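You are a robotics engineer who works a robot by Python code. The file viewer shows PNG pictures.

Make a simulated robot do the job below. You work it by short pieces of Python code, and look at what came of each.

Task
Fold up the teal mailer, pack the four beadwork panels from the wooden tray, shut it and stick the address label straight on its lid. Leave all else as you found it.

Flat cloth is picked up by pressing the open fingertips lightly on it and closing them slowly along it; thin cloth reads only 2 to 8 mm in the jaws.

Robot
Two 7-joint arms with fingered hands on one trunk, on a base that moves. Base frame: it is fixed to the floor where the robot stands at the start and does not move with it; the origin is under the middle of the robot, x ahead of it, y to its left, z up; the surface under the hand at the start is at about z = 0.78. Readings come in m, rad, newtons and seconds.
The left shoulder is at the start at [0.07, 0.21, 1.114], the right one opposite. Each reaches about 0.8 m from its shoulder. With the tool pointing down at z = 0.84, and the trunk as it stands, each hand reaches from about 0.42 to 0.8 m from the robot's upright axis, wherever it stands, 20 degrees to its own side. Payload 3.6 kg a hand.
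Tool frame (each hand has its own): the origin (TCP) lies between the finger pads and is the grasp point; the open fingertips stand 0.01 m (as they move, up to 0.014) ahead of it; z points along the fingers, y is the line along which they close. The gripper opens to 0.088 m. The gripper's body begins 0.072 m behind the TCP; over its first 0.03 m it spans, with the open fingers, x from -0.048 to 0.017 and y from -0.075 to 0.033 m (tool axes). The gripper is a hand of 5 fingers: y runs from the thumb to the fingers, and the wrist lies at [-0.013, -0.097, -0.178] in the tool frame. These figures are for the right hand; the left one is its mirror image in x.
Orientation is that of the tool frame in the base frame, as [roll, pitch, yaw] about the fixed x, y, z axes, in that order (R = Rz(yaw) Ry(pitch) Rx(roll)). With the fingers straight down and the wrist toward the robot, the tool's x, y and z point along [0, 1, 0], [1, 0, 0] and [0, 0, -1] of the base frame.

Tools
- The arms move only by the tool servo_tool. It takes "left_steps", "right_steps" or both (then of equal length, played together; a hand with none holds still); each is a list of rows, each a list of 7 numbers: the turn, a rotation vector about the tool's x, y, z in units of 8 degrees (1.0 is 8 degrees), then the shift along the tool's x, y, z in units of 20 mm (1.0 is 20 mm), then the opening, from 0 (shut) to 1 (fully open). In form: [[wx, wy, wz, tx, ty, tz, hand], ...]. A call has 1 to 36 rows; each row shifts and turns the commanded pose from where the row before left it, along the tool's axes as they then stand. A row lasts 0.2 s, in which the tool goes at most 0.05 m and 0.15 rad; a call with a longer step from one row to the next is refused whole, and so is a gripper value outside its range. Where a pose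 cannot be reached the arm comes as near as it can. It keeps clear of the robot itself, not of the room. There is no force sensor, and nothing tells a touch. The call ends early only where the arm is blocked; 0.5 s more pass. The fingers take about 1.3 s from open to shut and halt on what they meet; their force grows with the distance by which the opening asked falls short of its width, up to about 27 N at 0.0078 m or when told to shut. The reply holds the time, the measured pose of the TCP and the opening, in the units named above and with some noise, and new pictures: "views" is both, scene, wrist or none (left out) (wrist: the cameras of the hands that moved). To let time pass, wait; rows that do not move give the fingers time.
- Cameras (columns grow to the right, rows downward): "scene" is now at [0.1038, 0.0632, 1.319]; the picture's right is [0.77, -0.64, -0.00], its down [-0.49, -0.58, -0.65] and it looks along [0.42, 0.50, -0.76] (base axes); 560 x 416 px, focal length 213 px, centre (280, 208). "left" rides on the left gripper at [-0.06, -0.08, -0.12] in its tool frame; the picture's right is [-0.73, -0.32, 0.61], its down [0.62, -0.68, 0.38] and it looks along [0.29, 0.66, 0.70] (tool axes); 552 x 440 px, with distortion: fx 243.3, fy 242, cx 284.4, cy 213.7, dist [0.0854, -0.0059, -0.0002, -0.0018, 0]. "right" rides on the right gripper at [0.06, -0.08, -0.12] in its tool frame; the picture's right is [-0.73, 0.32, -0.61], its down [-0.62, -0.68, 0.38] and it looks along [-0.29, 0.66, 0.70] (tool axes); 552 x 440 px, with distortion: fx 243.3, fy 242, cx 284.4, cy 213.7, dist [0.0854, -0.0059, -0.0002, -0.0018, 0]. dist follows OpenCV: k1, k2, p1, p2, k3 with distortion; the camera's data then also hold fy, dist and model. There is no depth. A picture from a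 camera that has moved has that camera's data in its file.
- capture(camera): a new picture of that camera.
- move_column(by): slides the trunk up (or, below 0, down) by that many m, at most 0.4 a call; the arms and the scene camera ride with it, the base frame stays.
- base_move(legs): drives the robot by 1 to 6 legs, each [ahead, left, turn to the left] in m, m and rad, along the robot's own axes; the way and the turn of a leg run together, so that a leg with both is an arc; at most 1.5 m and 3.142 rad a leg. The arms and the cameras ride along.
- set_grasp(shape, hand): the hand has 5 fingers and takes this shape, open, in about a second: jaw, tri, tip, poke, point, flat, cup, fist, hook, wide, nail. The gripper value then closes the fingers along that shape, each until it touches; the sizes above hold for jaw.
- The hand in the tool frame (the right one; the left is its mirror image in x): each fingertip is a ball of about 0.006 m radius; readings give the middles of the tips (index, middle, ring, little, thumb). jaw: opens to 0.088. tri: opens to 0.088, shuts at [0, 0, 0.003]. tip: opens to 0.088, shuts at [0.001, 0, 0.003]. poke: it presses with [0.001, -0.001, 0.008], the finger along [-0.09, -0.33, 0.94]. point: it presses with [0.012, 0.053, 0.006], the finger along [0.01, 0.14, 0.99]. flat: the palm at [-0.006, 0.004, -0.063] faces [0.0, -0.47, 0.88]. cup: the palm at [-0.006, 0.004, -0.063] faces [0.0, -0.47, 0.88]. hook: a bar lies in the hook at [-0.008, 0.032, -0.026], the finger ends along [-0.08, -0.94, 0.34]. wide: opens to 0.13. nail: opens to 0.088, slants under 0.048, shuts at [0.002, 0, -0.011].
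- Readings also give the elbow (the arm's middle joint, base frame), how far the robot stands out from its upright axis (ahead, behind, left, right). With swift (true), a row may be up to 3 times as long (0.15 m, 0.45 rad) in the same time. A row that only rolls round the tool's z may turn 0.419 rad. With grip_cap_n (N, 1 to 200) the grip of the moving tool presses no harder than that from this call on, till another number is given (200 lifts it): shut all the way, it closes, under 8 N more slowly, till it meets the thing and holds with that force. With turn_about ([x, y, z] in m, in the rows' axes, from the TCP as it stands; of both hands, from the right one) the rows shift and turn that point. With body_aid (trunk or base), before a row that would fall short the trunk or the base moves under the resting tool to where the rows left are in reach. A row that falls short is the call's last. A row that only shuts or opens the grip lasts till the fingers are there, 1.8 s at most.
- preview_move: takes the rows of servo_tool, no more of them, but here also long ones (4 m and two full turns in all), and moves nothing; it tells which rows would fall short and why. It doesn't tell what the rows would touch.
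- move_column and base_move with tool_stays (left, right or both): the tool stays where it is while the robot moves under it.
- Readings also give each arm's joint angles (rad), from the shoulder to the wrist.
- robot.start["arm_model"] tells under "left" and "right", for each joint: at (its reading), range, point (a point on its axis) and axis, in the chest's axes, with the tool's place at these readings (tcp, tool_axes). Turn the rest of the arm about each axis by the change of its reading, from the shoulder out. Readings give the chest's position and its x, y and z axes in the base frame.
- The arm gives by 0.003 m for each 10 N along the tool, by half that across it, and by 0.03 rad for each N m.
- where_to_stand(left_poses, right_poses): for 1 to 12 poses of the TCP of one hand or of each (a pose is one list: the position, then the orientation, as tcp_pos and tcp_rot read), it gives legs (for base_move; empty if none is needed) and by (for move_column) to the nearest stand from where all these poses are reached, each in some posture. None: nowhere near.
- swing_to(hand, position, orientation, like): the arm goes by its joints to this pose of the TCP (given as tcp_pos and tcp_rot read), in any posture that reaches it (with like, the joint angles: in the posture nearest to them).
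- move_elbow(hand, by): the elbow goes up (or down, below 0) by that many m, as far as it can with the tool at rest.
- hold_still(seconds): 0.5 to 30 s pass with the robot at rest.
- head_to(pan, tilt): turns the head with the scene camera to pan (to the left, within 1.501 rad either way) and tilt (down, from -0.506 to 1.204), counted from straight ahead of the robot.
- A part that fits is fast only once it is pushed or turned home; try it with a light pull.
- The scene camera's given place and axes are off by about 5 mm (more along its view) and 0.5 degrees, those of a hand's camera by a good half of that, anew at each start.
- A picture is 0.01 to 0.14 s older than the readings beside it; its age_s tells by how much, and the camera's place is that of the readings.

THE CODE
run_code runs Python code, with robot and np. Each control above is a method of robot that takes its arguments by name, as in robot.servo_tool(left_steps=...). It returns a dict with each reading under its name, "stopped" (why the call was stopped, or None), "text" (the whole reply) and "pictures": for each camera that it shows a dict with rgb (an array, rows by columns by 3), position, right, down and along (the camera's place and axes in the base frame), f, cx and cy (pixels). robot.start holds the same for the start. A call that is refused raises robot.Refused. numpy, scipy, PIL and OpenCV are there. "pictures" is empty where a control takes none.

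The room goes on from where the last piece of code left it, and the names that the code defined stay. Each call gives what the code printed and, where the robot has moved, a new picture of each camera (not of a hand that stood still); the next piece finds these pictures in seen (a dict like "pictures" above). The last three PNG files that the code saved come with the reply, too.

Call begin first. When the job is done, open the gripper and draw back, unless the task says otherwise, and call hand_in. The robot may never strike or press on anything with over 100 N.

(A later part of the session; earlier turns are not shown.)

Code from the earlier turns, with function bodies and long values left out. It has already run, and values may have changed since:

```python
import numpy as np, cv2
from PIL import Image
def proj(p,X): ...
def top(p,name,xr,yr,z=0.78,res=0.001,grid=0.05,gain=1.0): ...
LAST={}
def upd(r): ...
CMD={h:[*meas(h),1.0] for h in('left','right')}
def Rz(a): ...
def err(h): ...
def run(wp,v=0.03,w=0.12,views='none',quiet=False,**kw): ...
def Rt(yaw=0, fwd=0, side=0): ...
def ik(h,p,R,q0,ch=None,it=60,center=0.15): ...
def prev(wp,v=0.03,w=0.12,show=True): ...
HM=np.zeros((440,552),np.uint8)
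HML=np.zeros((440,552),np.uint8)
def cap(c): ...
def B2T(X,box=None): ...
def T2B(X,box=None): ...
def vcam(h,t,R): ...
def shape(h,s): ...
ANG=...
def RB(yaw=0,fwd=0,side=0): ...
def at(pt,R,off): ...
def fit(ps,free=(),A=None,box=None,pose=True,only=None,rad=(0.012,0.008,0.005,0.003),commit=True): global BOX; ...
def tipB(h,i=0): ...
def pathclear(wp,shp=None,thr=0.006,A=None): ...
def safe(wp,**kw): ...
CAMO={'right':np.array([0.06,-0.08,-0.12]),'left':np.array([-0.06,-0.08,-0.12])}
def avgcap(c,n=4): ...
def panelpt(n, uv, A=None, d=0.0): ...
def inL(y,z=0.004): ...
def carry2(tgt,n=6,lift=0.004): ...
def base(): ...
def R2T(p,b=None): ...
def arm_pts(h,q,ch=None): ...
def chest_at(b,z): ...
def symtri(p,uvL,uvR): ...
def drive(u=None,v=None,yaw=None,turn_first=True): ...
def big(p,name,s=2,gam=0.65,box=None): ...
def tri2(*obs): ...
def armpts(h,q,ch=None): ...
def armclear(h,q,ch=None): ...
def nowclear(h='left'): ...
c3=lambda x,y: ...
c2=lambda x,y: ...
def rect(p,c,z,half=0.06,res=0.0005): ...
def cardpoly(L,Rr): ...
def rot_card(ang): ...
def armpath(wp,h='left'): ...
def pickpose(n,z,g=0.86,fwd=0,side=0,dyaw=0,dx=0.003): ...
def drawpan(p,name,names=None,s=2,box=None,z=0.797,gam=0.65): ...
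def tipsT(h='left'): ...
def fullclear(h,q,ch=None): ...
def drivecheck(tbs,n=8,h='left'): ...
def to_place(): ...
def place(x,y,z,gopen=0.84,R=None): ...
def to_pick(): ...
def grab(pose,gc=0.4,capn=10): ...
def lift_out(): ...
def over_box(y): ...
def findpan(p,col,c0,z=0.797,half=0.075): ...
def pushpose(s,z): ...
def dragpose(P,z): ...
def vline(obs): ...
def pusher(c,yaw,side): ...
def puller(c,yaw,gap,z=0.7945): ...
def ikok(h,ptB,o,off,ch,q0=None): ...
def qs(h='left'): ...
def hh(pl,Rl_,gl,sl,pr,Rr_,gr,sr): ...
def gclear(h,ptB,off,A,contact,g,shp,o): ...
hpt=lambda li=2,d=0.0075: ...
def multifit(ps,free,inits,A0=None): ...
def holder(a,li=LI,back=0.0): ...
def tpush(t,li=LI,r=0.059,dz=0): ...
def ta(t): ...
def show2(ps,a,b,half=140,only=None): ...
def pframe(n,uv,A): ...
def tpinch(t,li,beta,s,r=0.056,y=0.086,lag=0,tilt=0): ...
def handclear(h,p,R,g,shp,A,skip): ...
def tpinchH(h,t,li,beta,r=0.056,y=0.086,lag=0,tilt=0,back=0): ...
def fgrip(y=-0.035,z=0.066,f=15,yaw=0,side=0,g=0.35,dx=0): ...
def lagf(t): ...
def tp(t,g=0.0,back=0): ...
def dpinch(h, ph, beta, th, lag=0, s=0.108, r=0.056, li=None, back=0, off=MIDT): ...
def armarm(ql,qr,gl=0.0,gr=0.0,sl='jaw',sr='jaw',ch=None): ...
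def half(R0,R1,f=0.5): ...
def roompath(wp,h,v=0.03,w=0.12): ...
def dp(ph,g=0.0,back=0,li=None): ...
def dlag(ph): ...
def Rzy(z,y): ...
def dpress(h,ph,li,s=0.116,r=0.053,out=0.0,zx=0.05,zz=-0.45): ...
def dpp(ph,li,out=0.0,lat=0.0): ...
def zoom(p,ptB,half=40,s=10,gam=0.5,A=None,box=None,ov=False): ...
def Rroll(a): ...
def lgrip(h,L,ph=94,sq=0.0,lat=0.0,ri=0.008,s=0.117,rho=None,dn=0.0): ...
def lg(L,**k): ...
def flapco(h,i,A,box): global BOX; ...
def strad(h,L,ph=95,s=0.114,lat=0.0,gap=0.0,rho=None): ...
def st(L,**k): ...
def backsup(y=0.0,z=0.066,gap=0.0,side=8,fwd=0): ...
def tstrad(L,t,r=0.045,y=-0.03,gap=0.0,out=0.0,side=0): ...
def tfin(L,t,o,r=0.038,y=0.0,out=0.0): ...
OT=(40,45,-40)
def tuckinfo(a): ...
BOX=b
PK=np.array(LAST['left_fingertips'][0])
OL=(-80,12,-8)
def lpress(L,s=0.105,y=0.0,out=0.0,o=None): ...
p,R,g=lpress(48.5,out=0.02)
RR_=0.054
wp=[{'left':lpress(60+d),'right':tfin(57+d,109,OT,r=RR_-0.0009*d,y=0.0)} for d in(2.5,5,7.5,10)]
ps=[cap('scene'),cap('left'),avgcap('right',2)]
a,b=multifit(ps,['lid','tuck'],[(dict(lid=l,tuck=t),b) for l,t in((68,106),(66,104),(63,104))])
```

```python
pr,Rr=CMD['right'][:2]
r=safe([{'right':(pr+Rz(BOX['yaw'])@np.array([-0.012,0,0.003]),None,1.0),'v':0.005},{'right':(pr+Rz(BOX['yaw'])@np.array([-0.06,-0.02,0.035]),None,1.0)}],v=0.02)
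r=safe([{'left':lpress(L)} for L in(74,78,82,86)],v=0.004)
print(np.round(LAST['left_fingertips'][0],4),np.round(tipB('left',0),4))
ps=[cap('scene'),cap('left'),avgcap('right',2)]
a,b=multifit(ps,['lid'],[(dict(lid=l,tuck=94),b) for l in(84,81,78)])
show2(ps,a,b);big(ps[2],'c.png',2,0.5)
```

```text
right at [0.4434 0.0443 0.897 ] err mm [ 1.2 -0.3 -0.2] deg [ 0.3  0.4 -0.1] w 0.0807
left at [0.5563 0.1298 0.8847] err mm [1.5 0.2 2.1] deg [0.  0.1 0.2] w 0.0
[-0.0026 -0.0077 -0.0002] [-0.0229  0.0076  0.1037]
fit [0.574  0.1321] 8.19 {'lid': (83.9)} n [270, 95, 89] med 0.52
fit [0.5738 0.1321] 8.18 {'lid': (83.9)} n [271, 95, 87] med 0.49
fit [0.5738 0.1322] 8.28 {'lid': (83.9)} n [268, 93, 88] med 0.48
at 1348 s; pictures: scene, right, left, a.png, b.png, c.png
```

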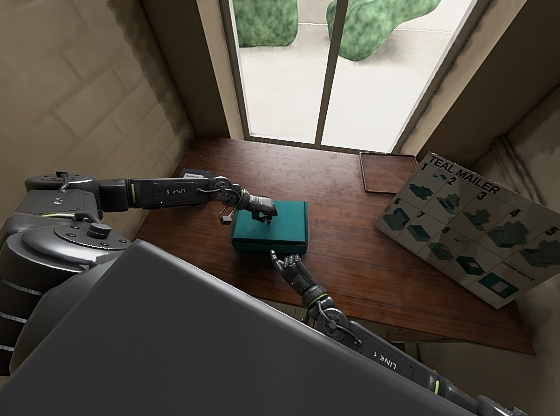

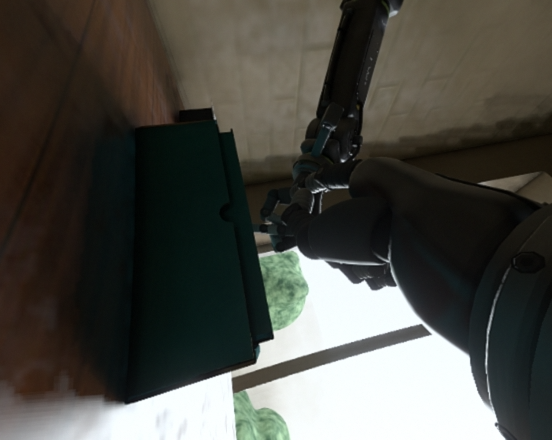

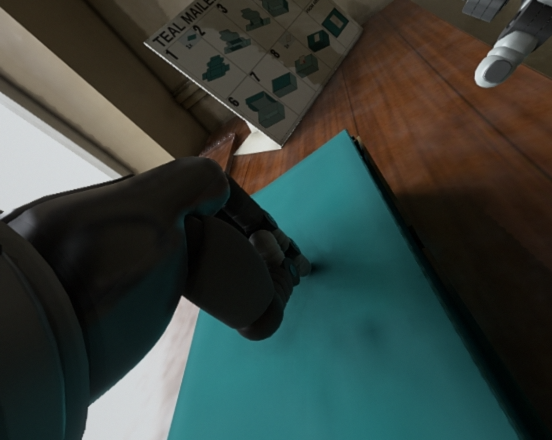

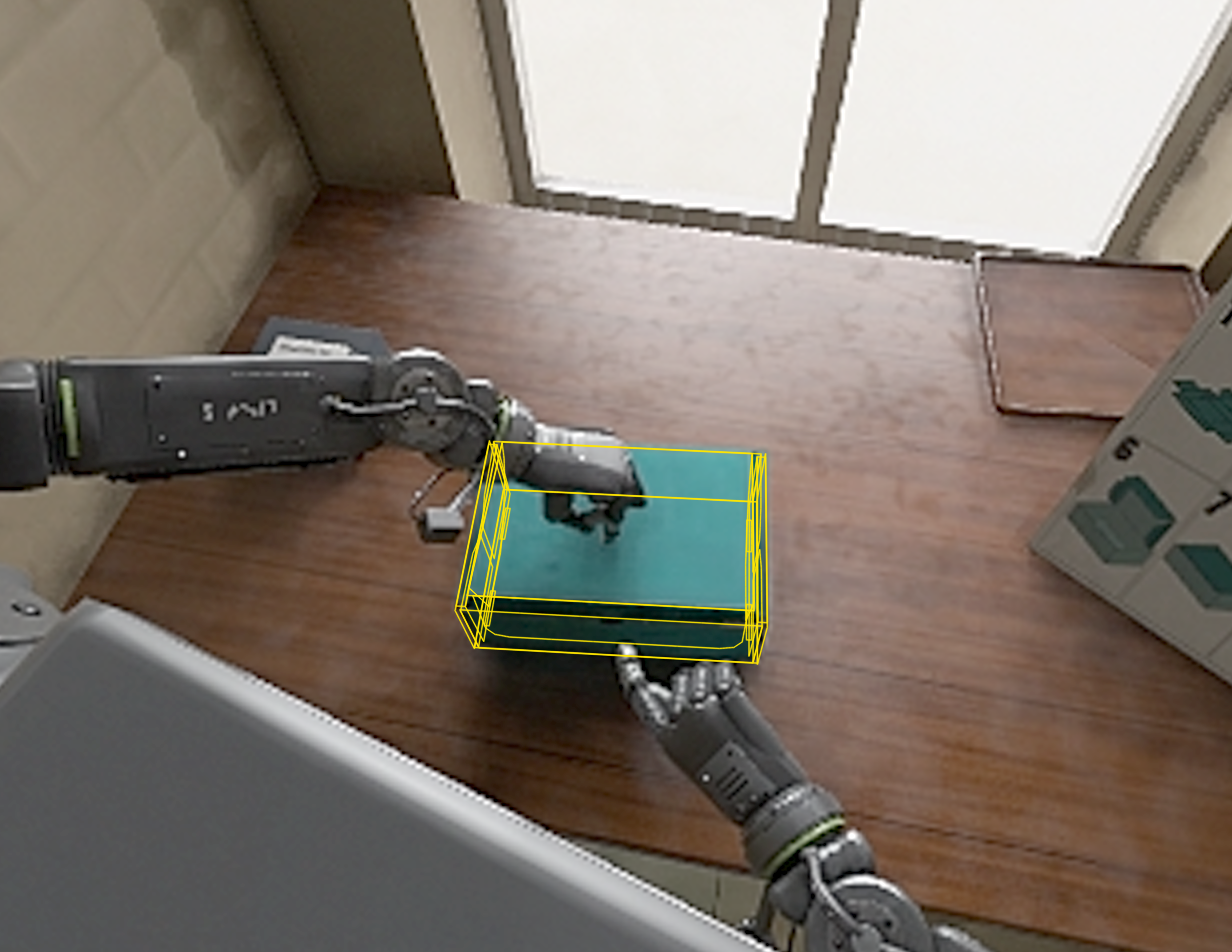

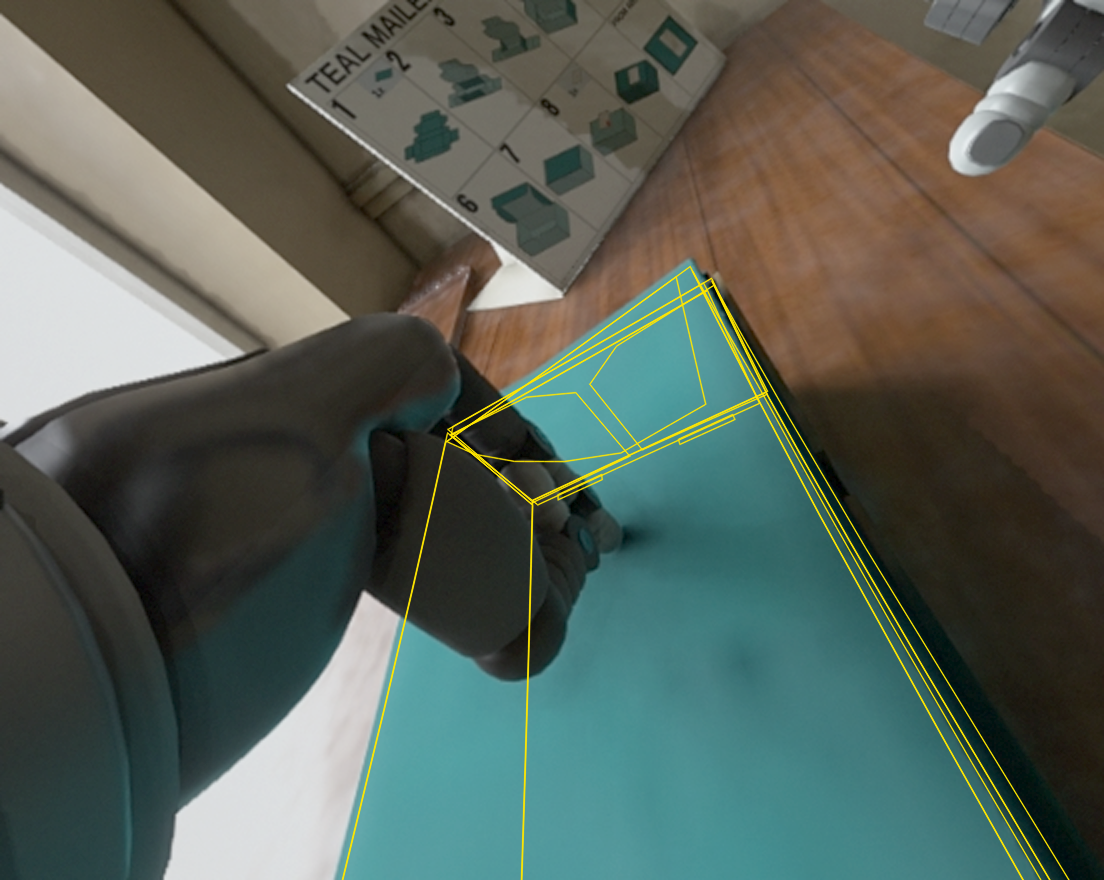

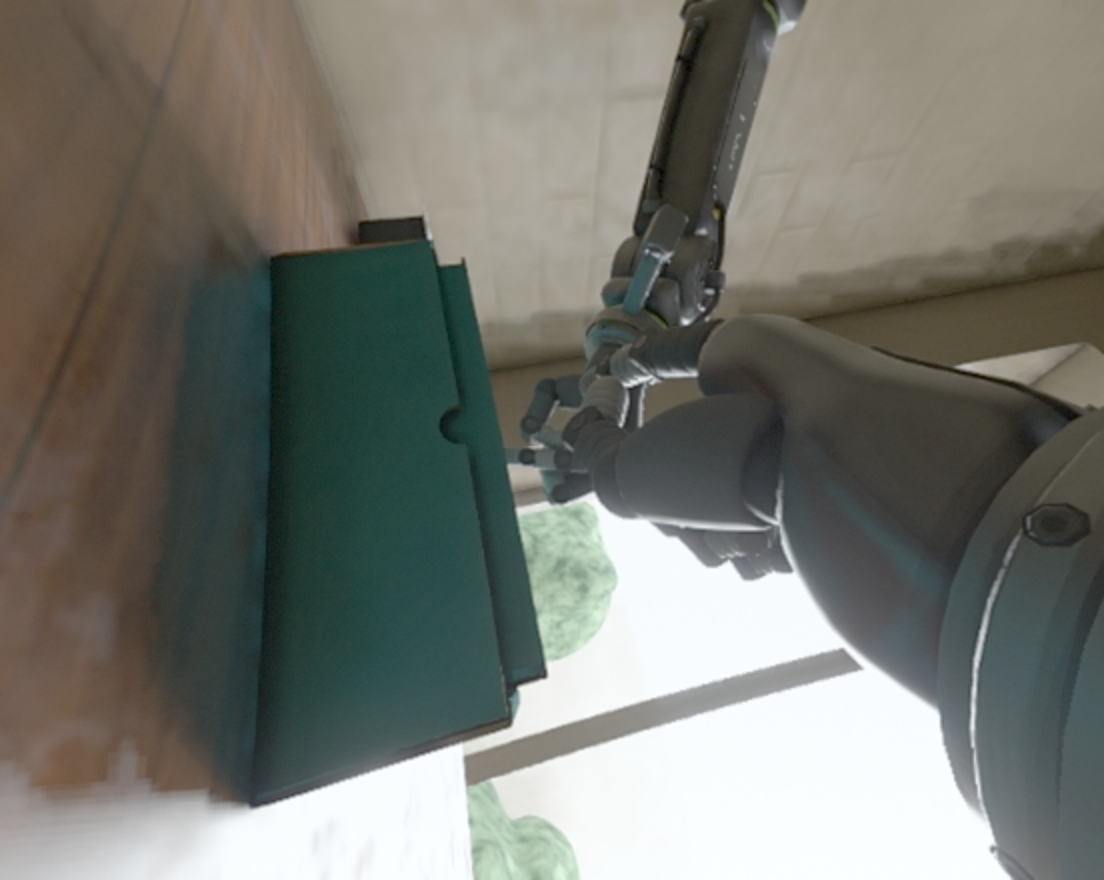

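```python
for L in(90,93,95):
    r=safe([{'left':lpress(L)}],v=0.003)
    print(L,np.round(LAST['left_fingertips'][0],4),np.round(tipB('left',0),4))
    ps=[cap('scene'),cap('left'),cap('right')]
    a,b=fit(ps,['lid'],A=dict(lid=min(L-2,91),tuck=90),box=b,commit=False)
    if err('left')[0][2]>0.0045: break
show2(ps,a,b);big(ps[2],'c.png',2,0.5)
```

```text
left at [0.5556 0.1299 0.8758] err mm [1.6 0.4 0.6] deg [0.  0.1 0.2] w 0.0
90 [-0.0026 -0.0077 -0.0002] [-0.0235  0.0079  0.0948]
fit [0.5725 0.1318] 8.06 {'lid': np.float64(88.0)} n [239, 126, 88] med 0.53
left at [0.5554 0.1301 0.8704] err mm [1.7 0.6 0.7] deg [0.  0.1 0.2] w 0.0
93 [-0.002  -0.0035  0.0011] [-0.0223  0.0038  0.0889]
fit [0.5738 0.132 ] 8.08 {'lid': np.float64(91.0)} n [239, 124, 118] med 0.55
left at [0.5556 0.1296 0.8703] err mm [1.9 0.1 4.2] deg [-0.1 -0.1  0.3] w 0.0
95 [-0.002  -0.0035  0.0011] [-0.0222  0.0033  0.0888]
fit [0.5737 0.1325] 8.14 {'lid': np.float64(89.7)} n [255, 158, 138] med 0.63
at 1351 s; pictures: scene, left, a.png, b.png, c.png
```

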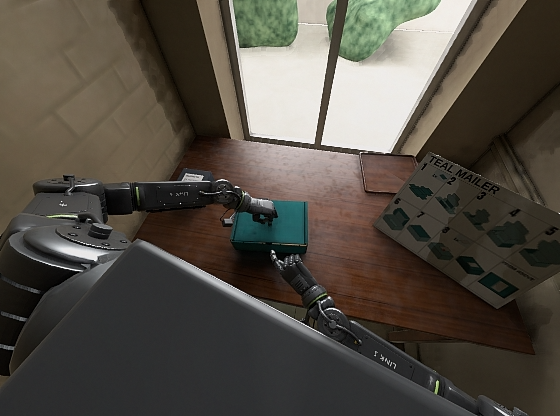

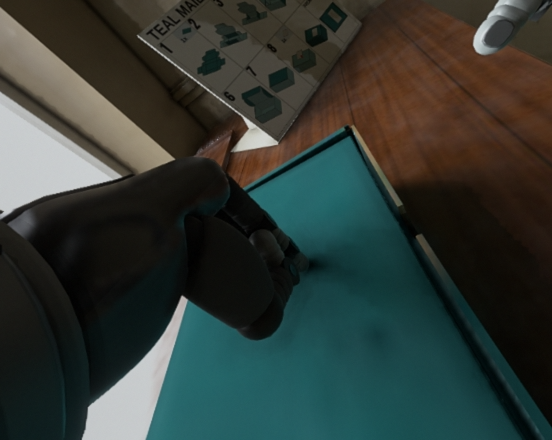

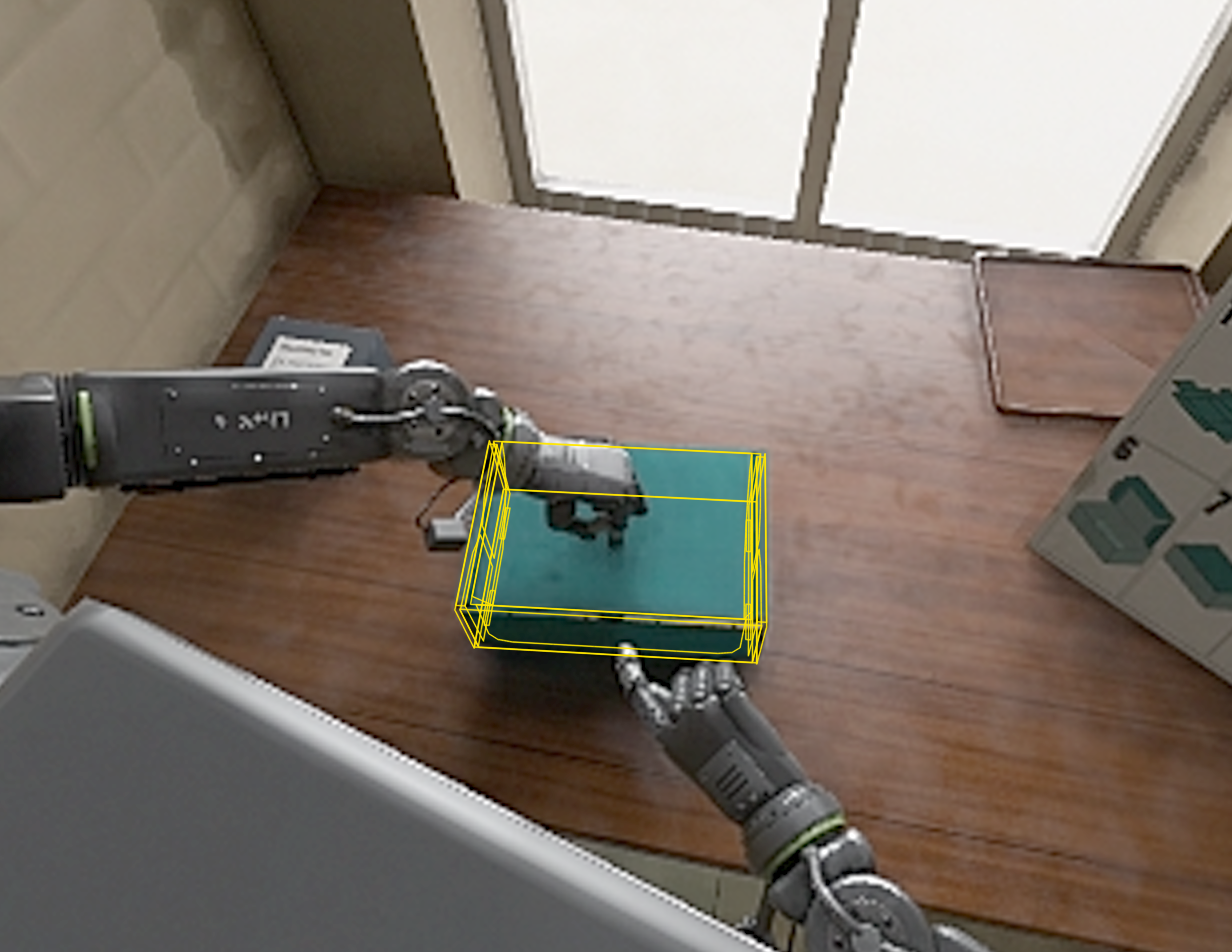

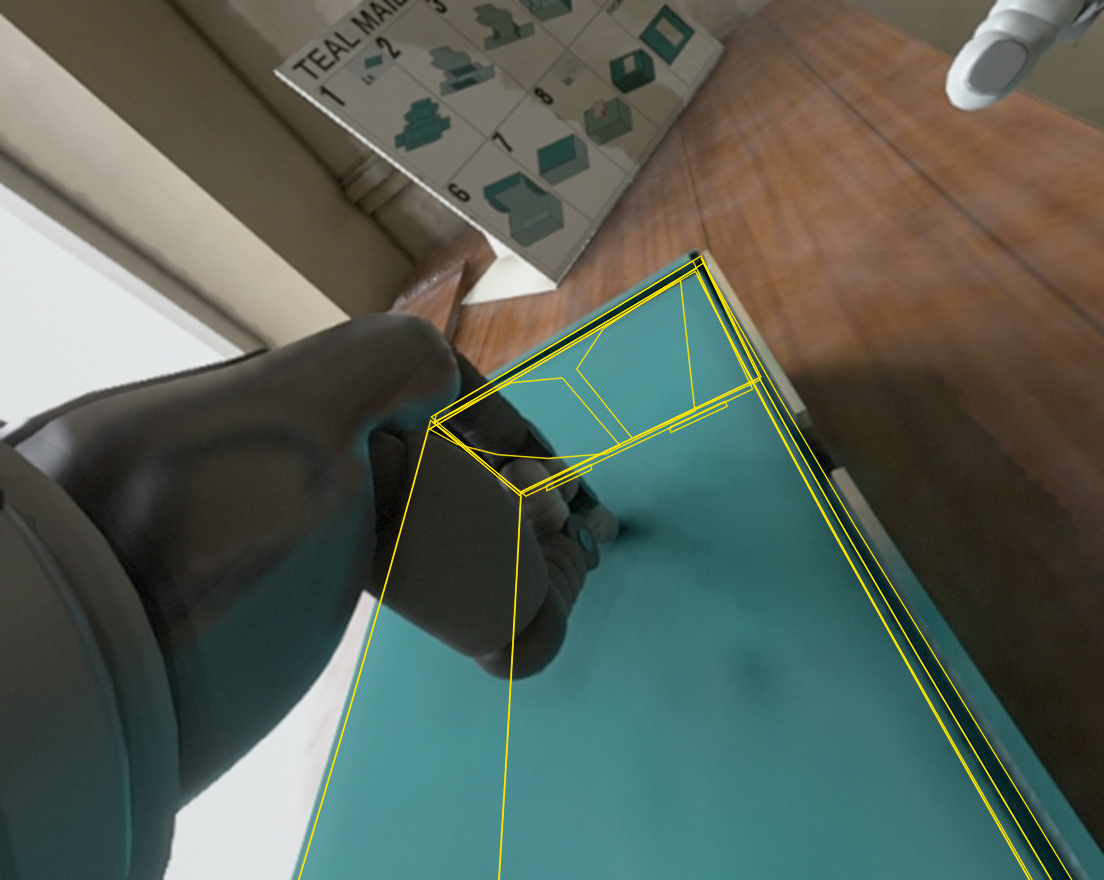

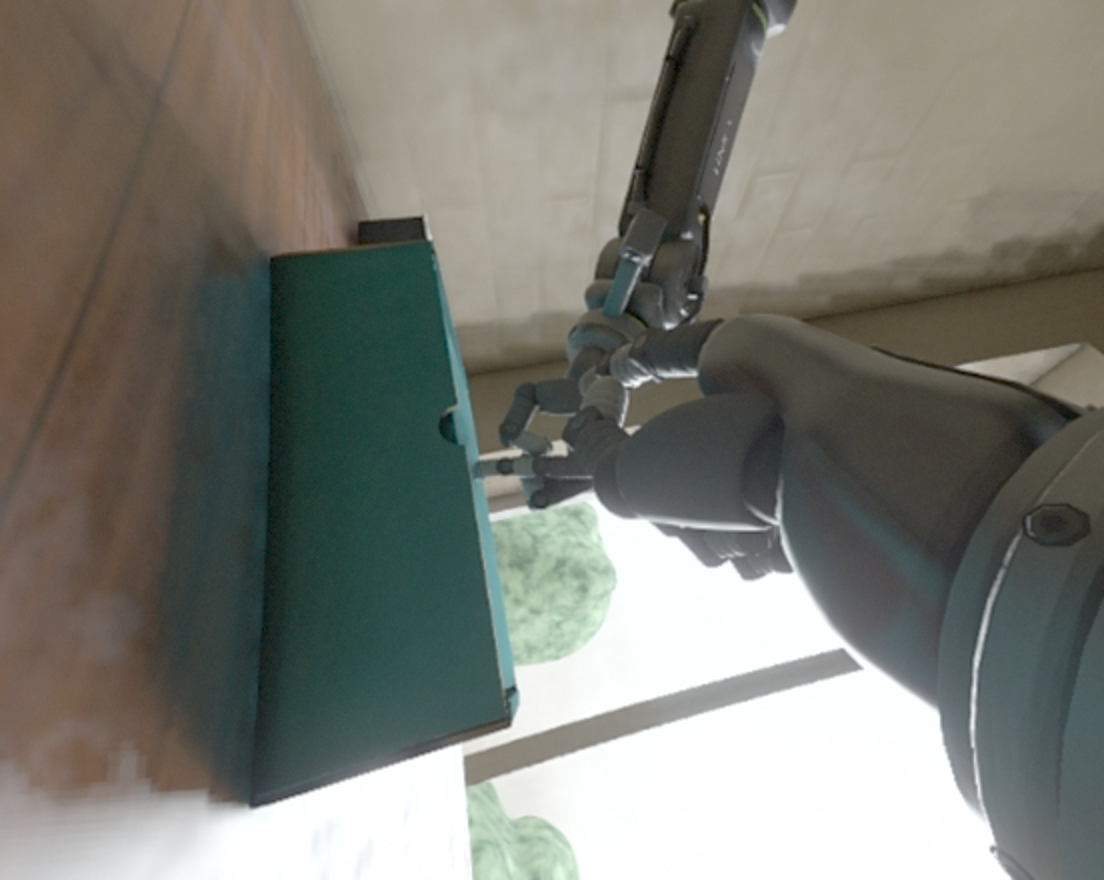

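```python
BOX=b
r=safe([{'left':lpress(94)}],v=0.003)
upd(robot.hold_still(seconds=4))
r=safe([{'left':lpress(90)},{'left':lpress(86)}],v=0.002)
r=safe([{'left':lpress(86,out=0.05)}],v=0.01)
upd(robot.hold_still(seconds=3))
ps=[cap('scene'),cap('left'),avgcap('right',2)]
a,b=multifit(ps,['lid'],[(dict(lid=l,tuck=90),b) for l in(90,87,83)])
show2(ps,a,b);big(ps[2],'c.png',2,0.5)
```

```text
left at [0.5543 0.1318 0.8713] err mm [1.8 1.7 3.4] deg [-0.1 -0.2 -0. ] w 0.0
left at [0.5542 0.1317 0.8822] err mm [ 0.7  1.5 -0.4] deg [-0.   0.2 -0.2] w 0.0
left at [0.5587 0.1324 0.9301] err mm [ 1.7  1.6 -2.3] deg [-0.   0.2 -0.2] w 0.0
fit [0.5737 0.1316] 8.31 {'lid': (90.5)} n [275, 151, 128] med 0.6
fit [0.5731 0.1318] 8.26 {'lid': (88.1)} n [273, 160, 85] med 0.59
fit [0.5731 0.1318] 8.24 {'lid': (88.1)} n [272, 161, 85] med 0.57
at 1362 s; pictures: scene, left, a.png, b.png, c.png
```

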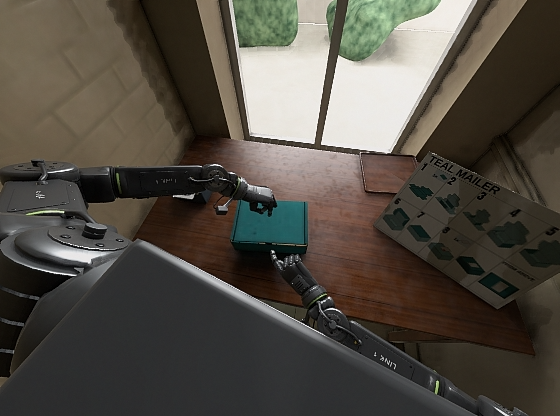

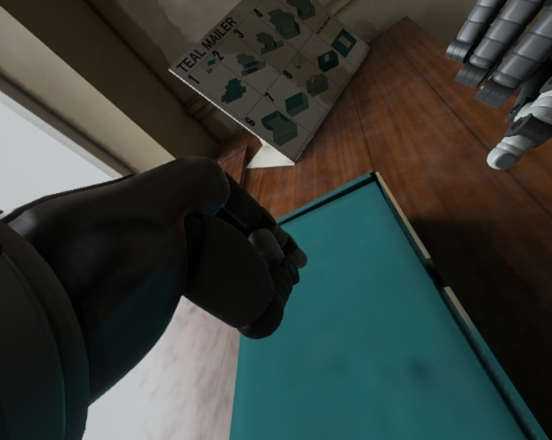

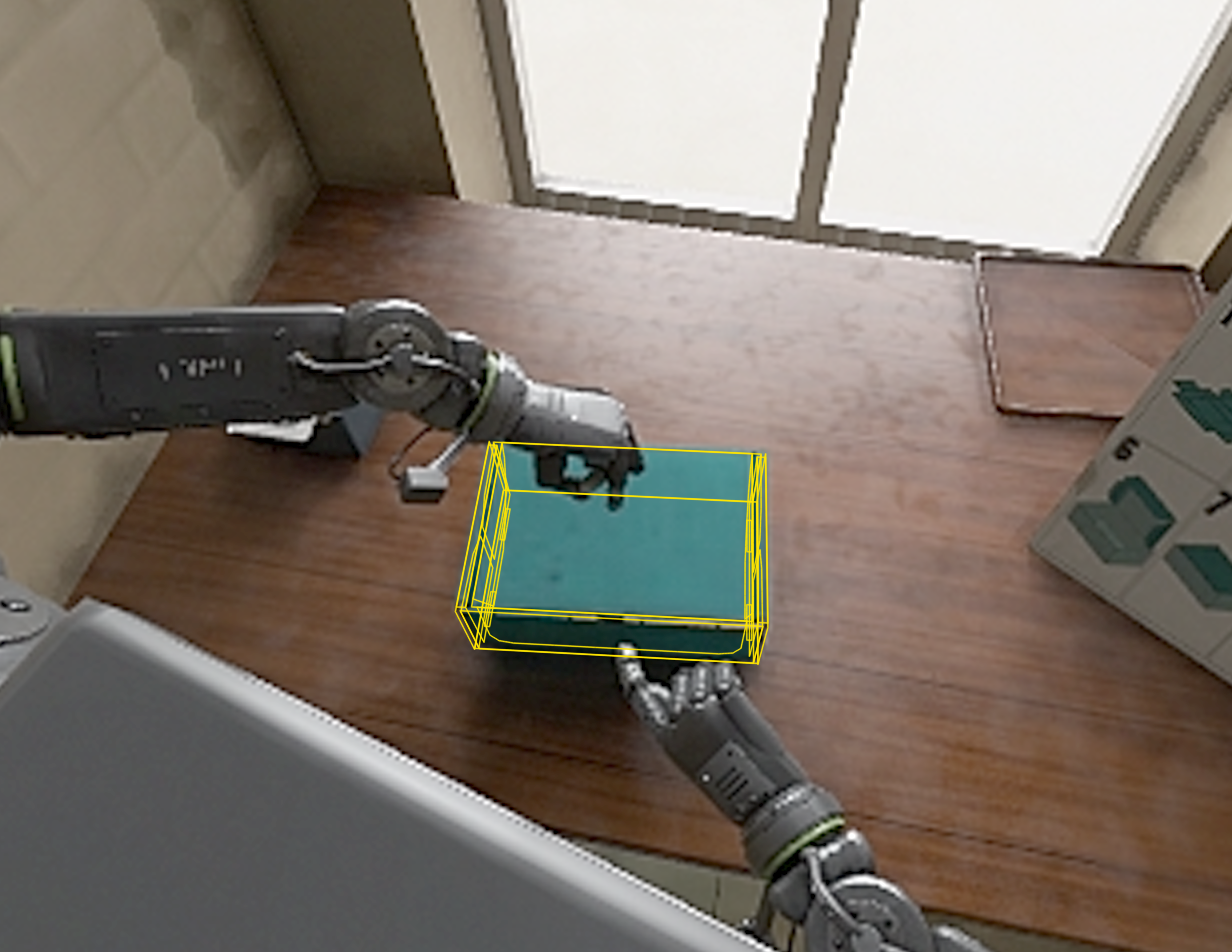

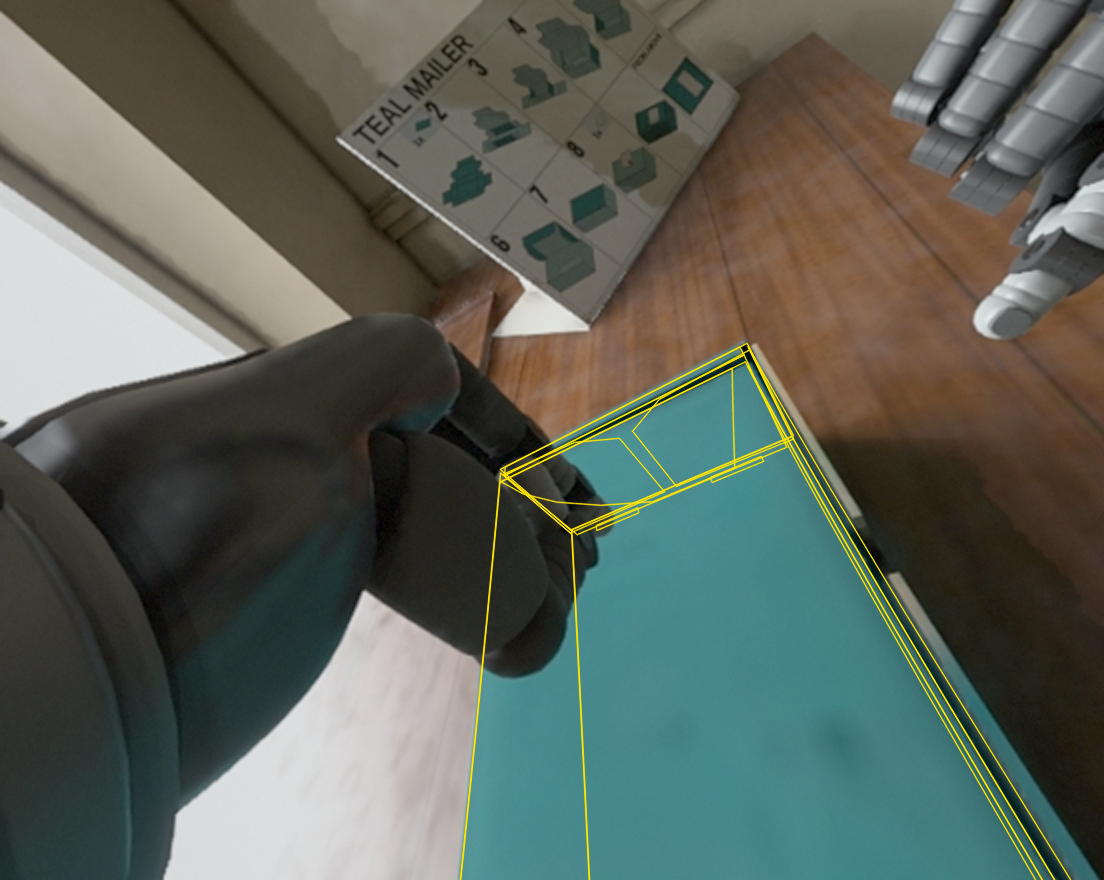

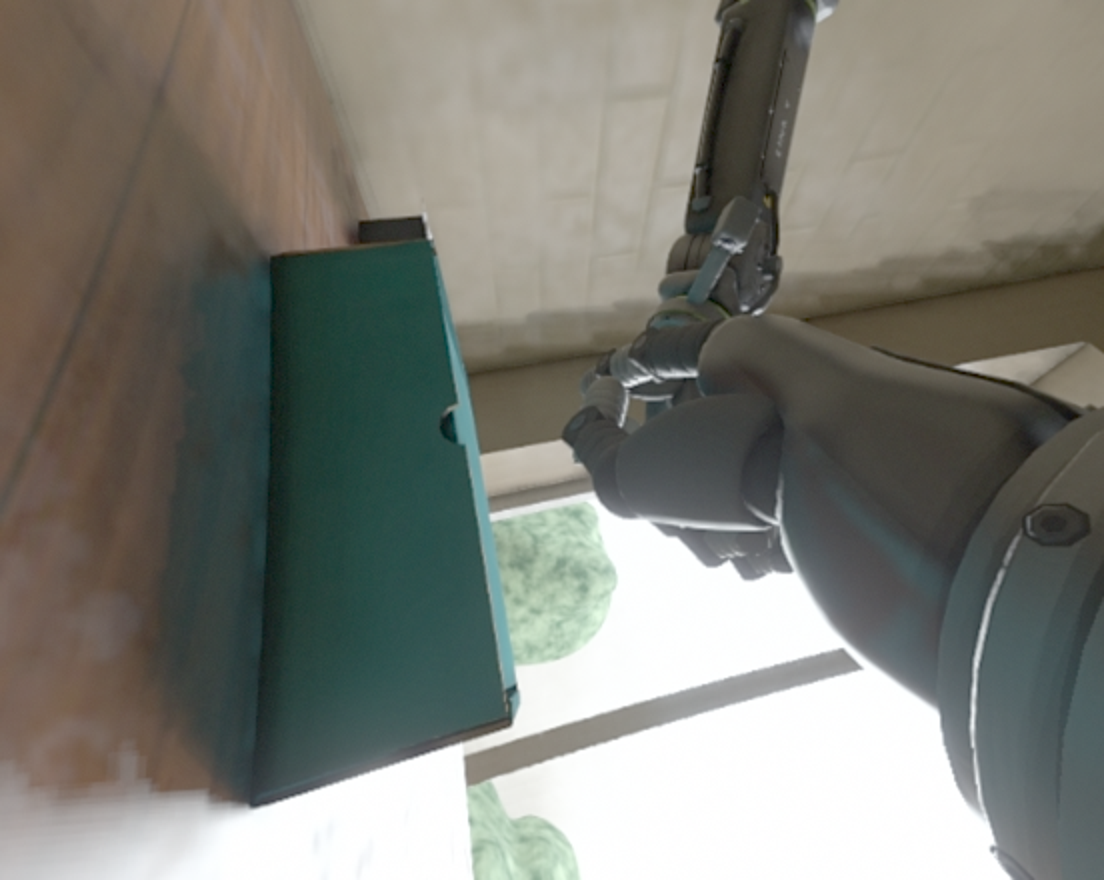

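```python
BOX=b;ANG.update(lid=90.5,tuck=90,dustL=90,dustR=90,back=90)
print(CAMO)
def camdir(h,R): return R@np.array([0.29 if h=='left' else -0.29,0.66,0.70])
shape('left','tip')
for o in[(-20,0,0),(-30,-10,0),(-40,0,0),(0,-15,0),(-15,-20,0)]:
    R=Rt(*o);d=camdir('left',R);c=np.array([0.69,0.475,0.87])-0.24*d;p=c-R@CAMO['left']
    q,e,mg,el=ik('left',p,R,np.array(LAST['left_joint angles']));print(o,np.round(d,2),np.round(p,3),round(e,4),round(mg,2),np.round(el,2))
```

```text
{'right': array([ 0.06, -0.08, -0.12]), 'left': array([-0.06, -0.08, -0.12])}
(-20, 0, 0) [ 0.72  0.05 -0.7 ] [0.613 0.493 0.918] 0.0 0.91 [0.32 0.51 1.3 ]
(-30, -10, 0) [ 0.6  -0.01 -0.8 ] [0.626 0.501 0.931] 0.0 0.73 [0.33 0.51 1.28]
(-40, 0, 0) [ 0.69 -0.2  -0.7 ] [0.624 0.518 0.918] 0.0 0.71 [0.34 0.5  1.27]
(0, -15, 0) [ 0.46  0.29 -0.85] [0.627 0.465 0.937] 0.1392 0.0 [0.33 0.51 1.29]
(-15, -20, 0) [ 0.44  0.18 -0.88] [0.632 0.481 0.942] 0.0 0.04 [0.34 0.5  1.27]
at 1363 s; pictures: scene, left
```

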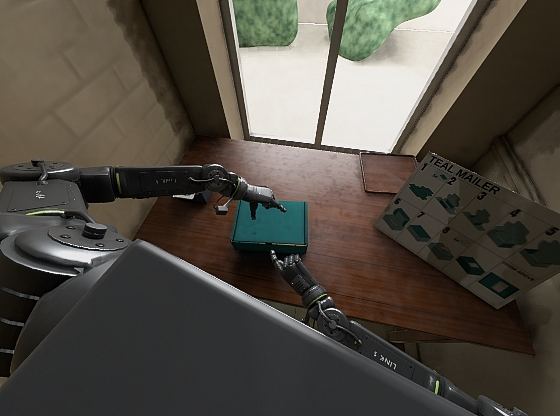

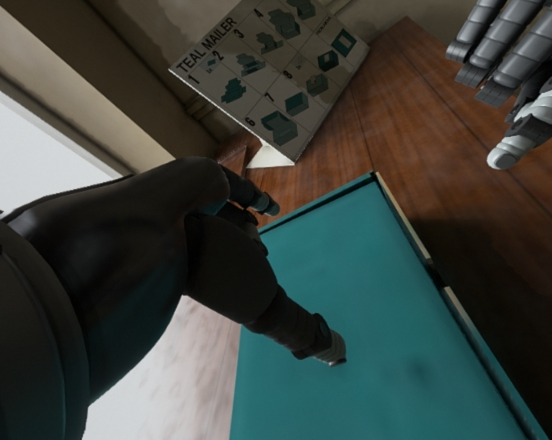

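```python
LC=np.array([[0.615,0.435,0.87],[0.615,0.525,0.87],[0.76,0.525,0.87],[0.76,0.435,0.87],[0.65,0.42,0.80]])
def viewsearch(h,pts,poss,oris,minmg=0.3,ch=None,top_=8):
    Mk=cv2.dilate((HM if h=='right' else HML).astype(np.uint8),np.ones((9,9)));out=[]
    for o in oris:
        R=Rt(*o)
        for p in poss:
            c=vcam(h,np.array(p),R)
            if ((pts-c['position'])@c['along']).min()<0.05: continue
            uv=proj(c,pts)
            if (uv<15).any() or (uv[:,0]>537).any() or (uv[:,1]>425).any(): continue
            if Mk[uv[:,1].astype(int),uv[:,0].astype(int)].any(): continue
            out.append((cv2.contourArea(uv[:4].astype(np.float32)),p,o,np.round(c['position'],2)))
    out.sort(key=lambda x:-x[0]);res=[]
    for ar,p,o,cp in out[:150]:
        q,e,mg,el=ik(h,np.array(p),Rt(*o),np.array(LAST[h+'_joint angles']),ch,it=25)
        X,r_,_,_=armpts(h,q,ch)
        if e<0.001 and mg>minmg and (X[:,1]+r_).max()<0.61:
            res.append((round(ar),p,o,cp,round(float(mg),2)))
            if len(res)>=top_: break
    for x in res: print(x)
    return res
import itertools
poss=[(u,v,z) for u in(0.5,0.55,0.6,0.65,0.7) for v in(0.3,0.36,0.42,0.48) for z in(0.95,0.99)]
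oris=[(y,f,s) for y in(-60,-30,0,30) for f in(-20,0,20) for s in(-20,0,20)]
res=viewsearch('left',LC,poss,oris)
```

```text
(18423, (0.65, 0.48, 0.99), (-30, 20, 20), array([0.51, 0.46, 1.05]), 0.3)
(18389, (0.7, 0.48, 0.99), (-60, -20, 20), array([0.6 , 0.46, 1.1 ]), 0.58)
(16753, (0.65, 0.48, 0.95), (0, 20, 0), array([0.54, 0.42, 1.04]), 0.35)
(16716, (0.65, 0.48, 0.99), (0, 20, 0), array([0.54, 0.42, 1.08]), 0.48)
(11829, (0.6, 0.48, 0.99), (30, 20, 0), array([0.53, 0.37, 1.08]), 0.42)
(10767, (0.65, 0.42, 0.95), (30, 20, -20), array([0.57, 0.34, 1.05]), 0.41)
(10472, (0.65, 0.42, 0.99), (30, 20, -20), array([0.57, 0.34, 1.09]), 0.46)
(10156, (0.65, 0.42, 0.99), (30, 20, 0), array([0.58, 0.31, 1.08]), 0.32)
at 1363 s; pictures: none, as the robot has not moved
```

```python
wp=[{'left':(np.array([0.56,0.2,1.01]),None,1.0)},{'left':(np.array([0.60,0.38,1.01]),Rt(-30,15,0),1.0)},{'left':(np.array([0.65,0.47,0.98]),Rt(0,20,0),1.0)}]
assert roompath(wp,'left')>0.02
r=safe(wp);LV=[avgcap('left')];qs('left')
wp=[{'left':(np.array([0.70,0.48,0.99]),Rt(-60,-15,20),1.0)}]
assert roompath(wp,'left')>0.02
r=safe(wp);LV.append(avgcap('left'));qs('left')
big(LV[0],'a.png',2);big(LV[1],'b.png',2)
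```

```text
left wall 0.070 dispenser 0.060 table 0.153
left at [0.6488 0.4708 0.9799] err mm [-1.2  0.8 -0.1] deg [-0.1  0.2 -0.1] w 0.0773
left [1.536, 1.81, -2.161, 1.805, -0.199, -0.237, 1.772] elbow(robot) [ 0.021  0.512 -0.014] chest 1.3
left wall 0.072 dispenser 0.061 table 0.177
left at [0.7007 0.4805 0.9882] err mm [ 0.7  0.5 -1.8] deg [ 0.2 -0.2  0.1] w 0.0773
left [-0.815, 2.161, -0.267, 1.41, 0.265, 0.344, 1.026] elbow(robot) [0.211 0.47  0.094] chest 1.3
at 1373 s; pictures: scene, left, a.png, b.png
```

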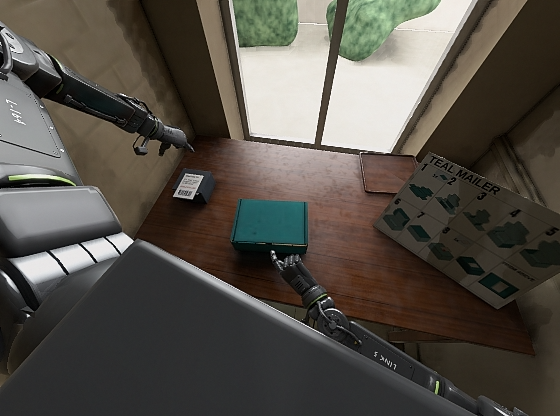

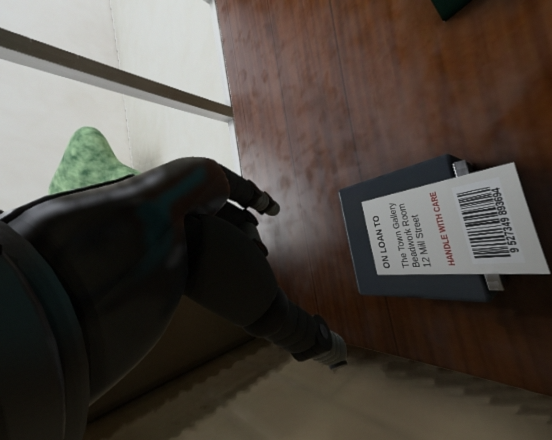

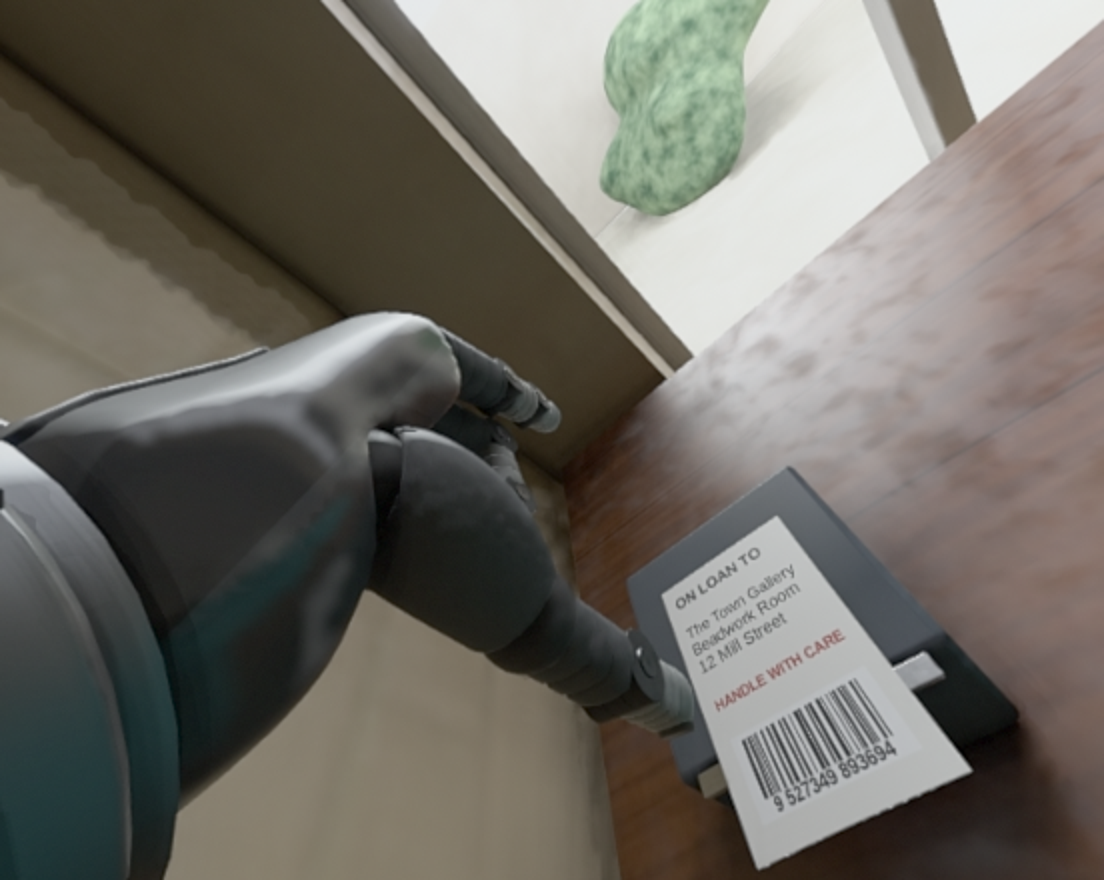

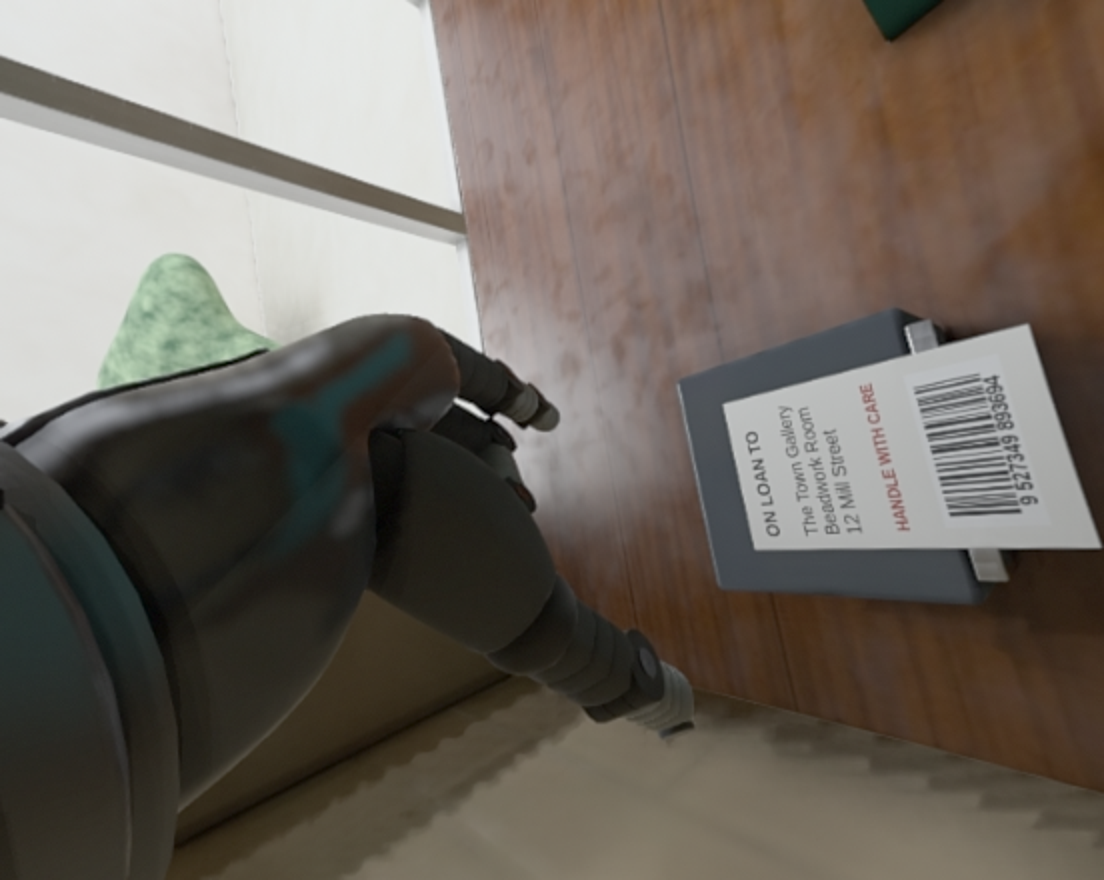

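```python
def h2(p): return ((p[0]+0.5)/2-0.5,(p[1]+0.5)/2-0.5)
names=['TL','TR','BR','BL','dFL','dFR','dNR','barR']
v0=[(661,595),(777,516),(973,770),(757,869),(626,577),(790,466),(950,632),(945,677)]
v1=[(757,550),(724,404),(1030,324),(1102,547),(720,589),(677,383),(897,308),(930,319)]
LP={}
for n,a_,b_ in zip(names,v0,v1):
    X,res_=tri2((LV[0],h2(a_)),(LV[1],h2(b_)));LP[n]=X;print(n,X,res_)
L4=np.array([LP[k] for k in('TL','TR','BR','BL')])
print('sides',[round(np.linalg.norm(L4[i]-L4[(i+1)%4]),4) for i in range(4)],'centre',L4.mean(0))
ax=(L4[0]+L4[1]-L4[2]-L4[3]);print('yaw',np.degrees(np.arctan2(ax[1],ax[0])),'pitch',np.degrees(np.arcsin(ax[2]/np.linalg.norm(ax))))
zl=L4[:,2].mean()
ims=[top(p,None,(0.59,0.80),(0.39,0.57),z=zl,res=0.0003,grid=0.01,gain=1.2) for p in LV]
Image.fromarray(np.hstack(ims)).save('a.png')
pr_=avgcap('right');u,v=proj(pr_,L4[2]);print(u,v)
Image.fromarray(zoom(pr_,T2B(L4[2]),40,10)).save('b.png')
```

```text
TL [0.7157 0.5132 0.8628] [0.0005, 0.0005]
TR [0.7188 0.438  0.8613] [0.0007, 0.0007]
BR [0.606  0.4348 0.8594] [0.0002, 0.0002]
BL [0.6038 0.5104 0.8614] [0.0008, 0.0008]
dFL [0.7421 0.5336 0.8609] [0.0003, 0.0003]
dFR [0.7508 0.418  0.8521] [0.0004, 0.0004]
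dNR [0.6412 0.4141 0.8559] [0.0005, 0.0005]
barR [0.6307 0.4238 0.8569] [0.0011, 0.0011]
sides [np.float64(0.0753), np.float64(0.1129), np.float64(0.0757), np.float64(0.1119)] centre [0.661075 0.4741   0.861225]
yaw 1.5295638938535556 pitch 0.8410997967955242
216.07233088913463 120.24892737146035
at 1375 s; pictures: a.png, b.png
```

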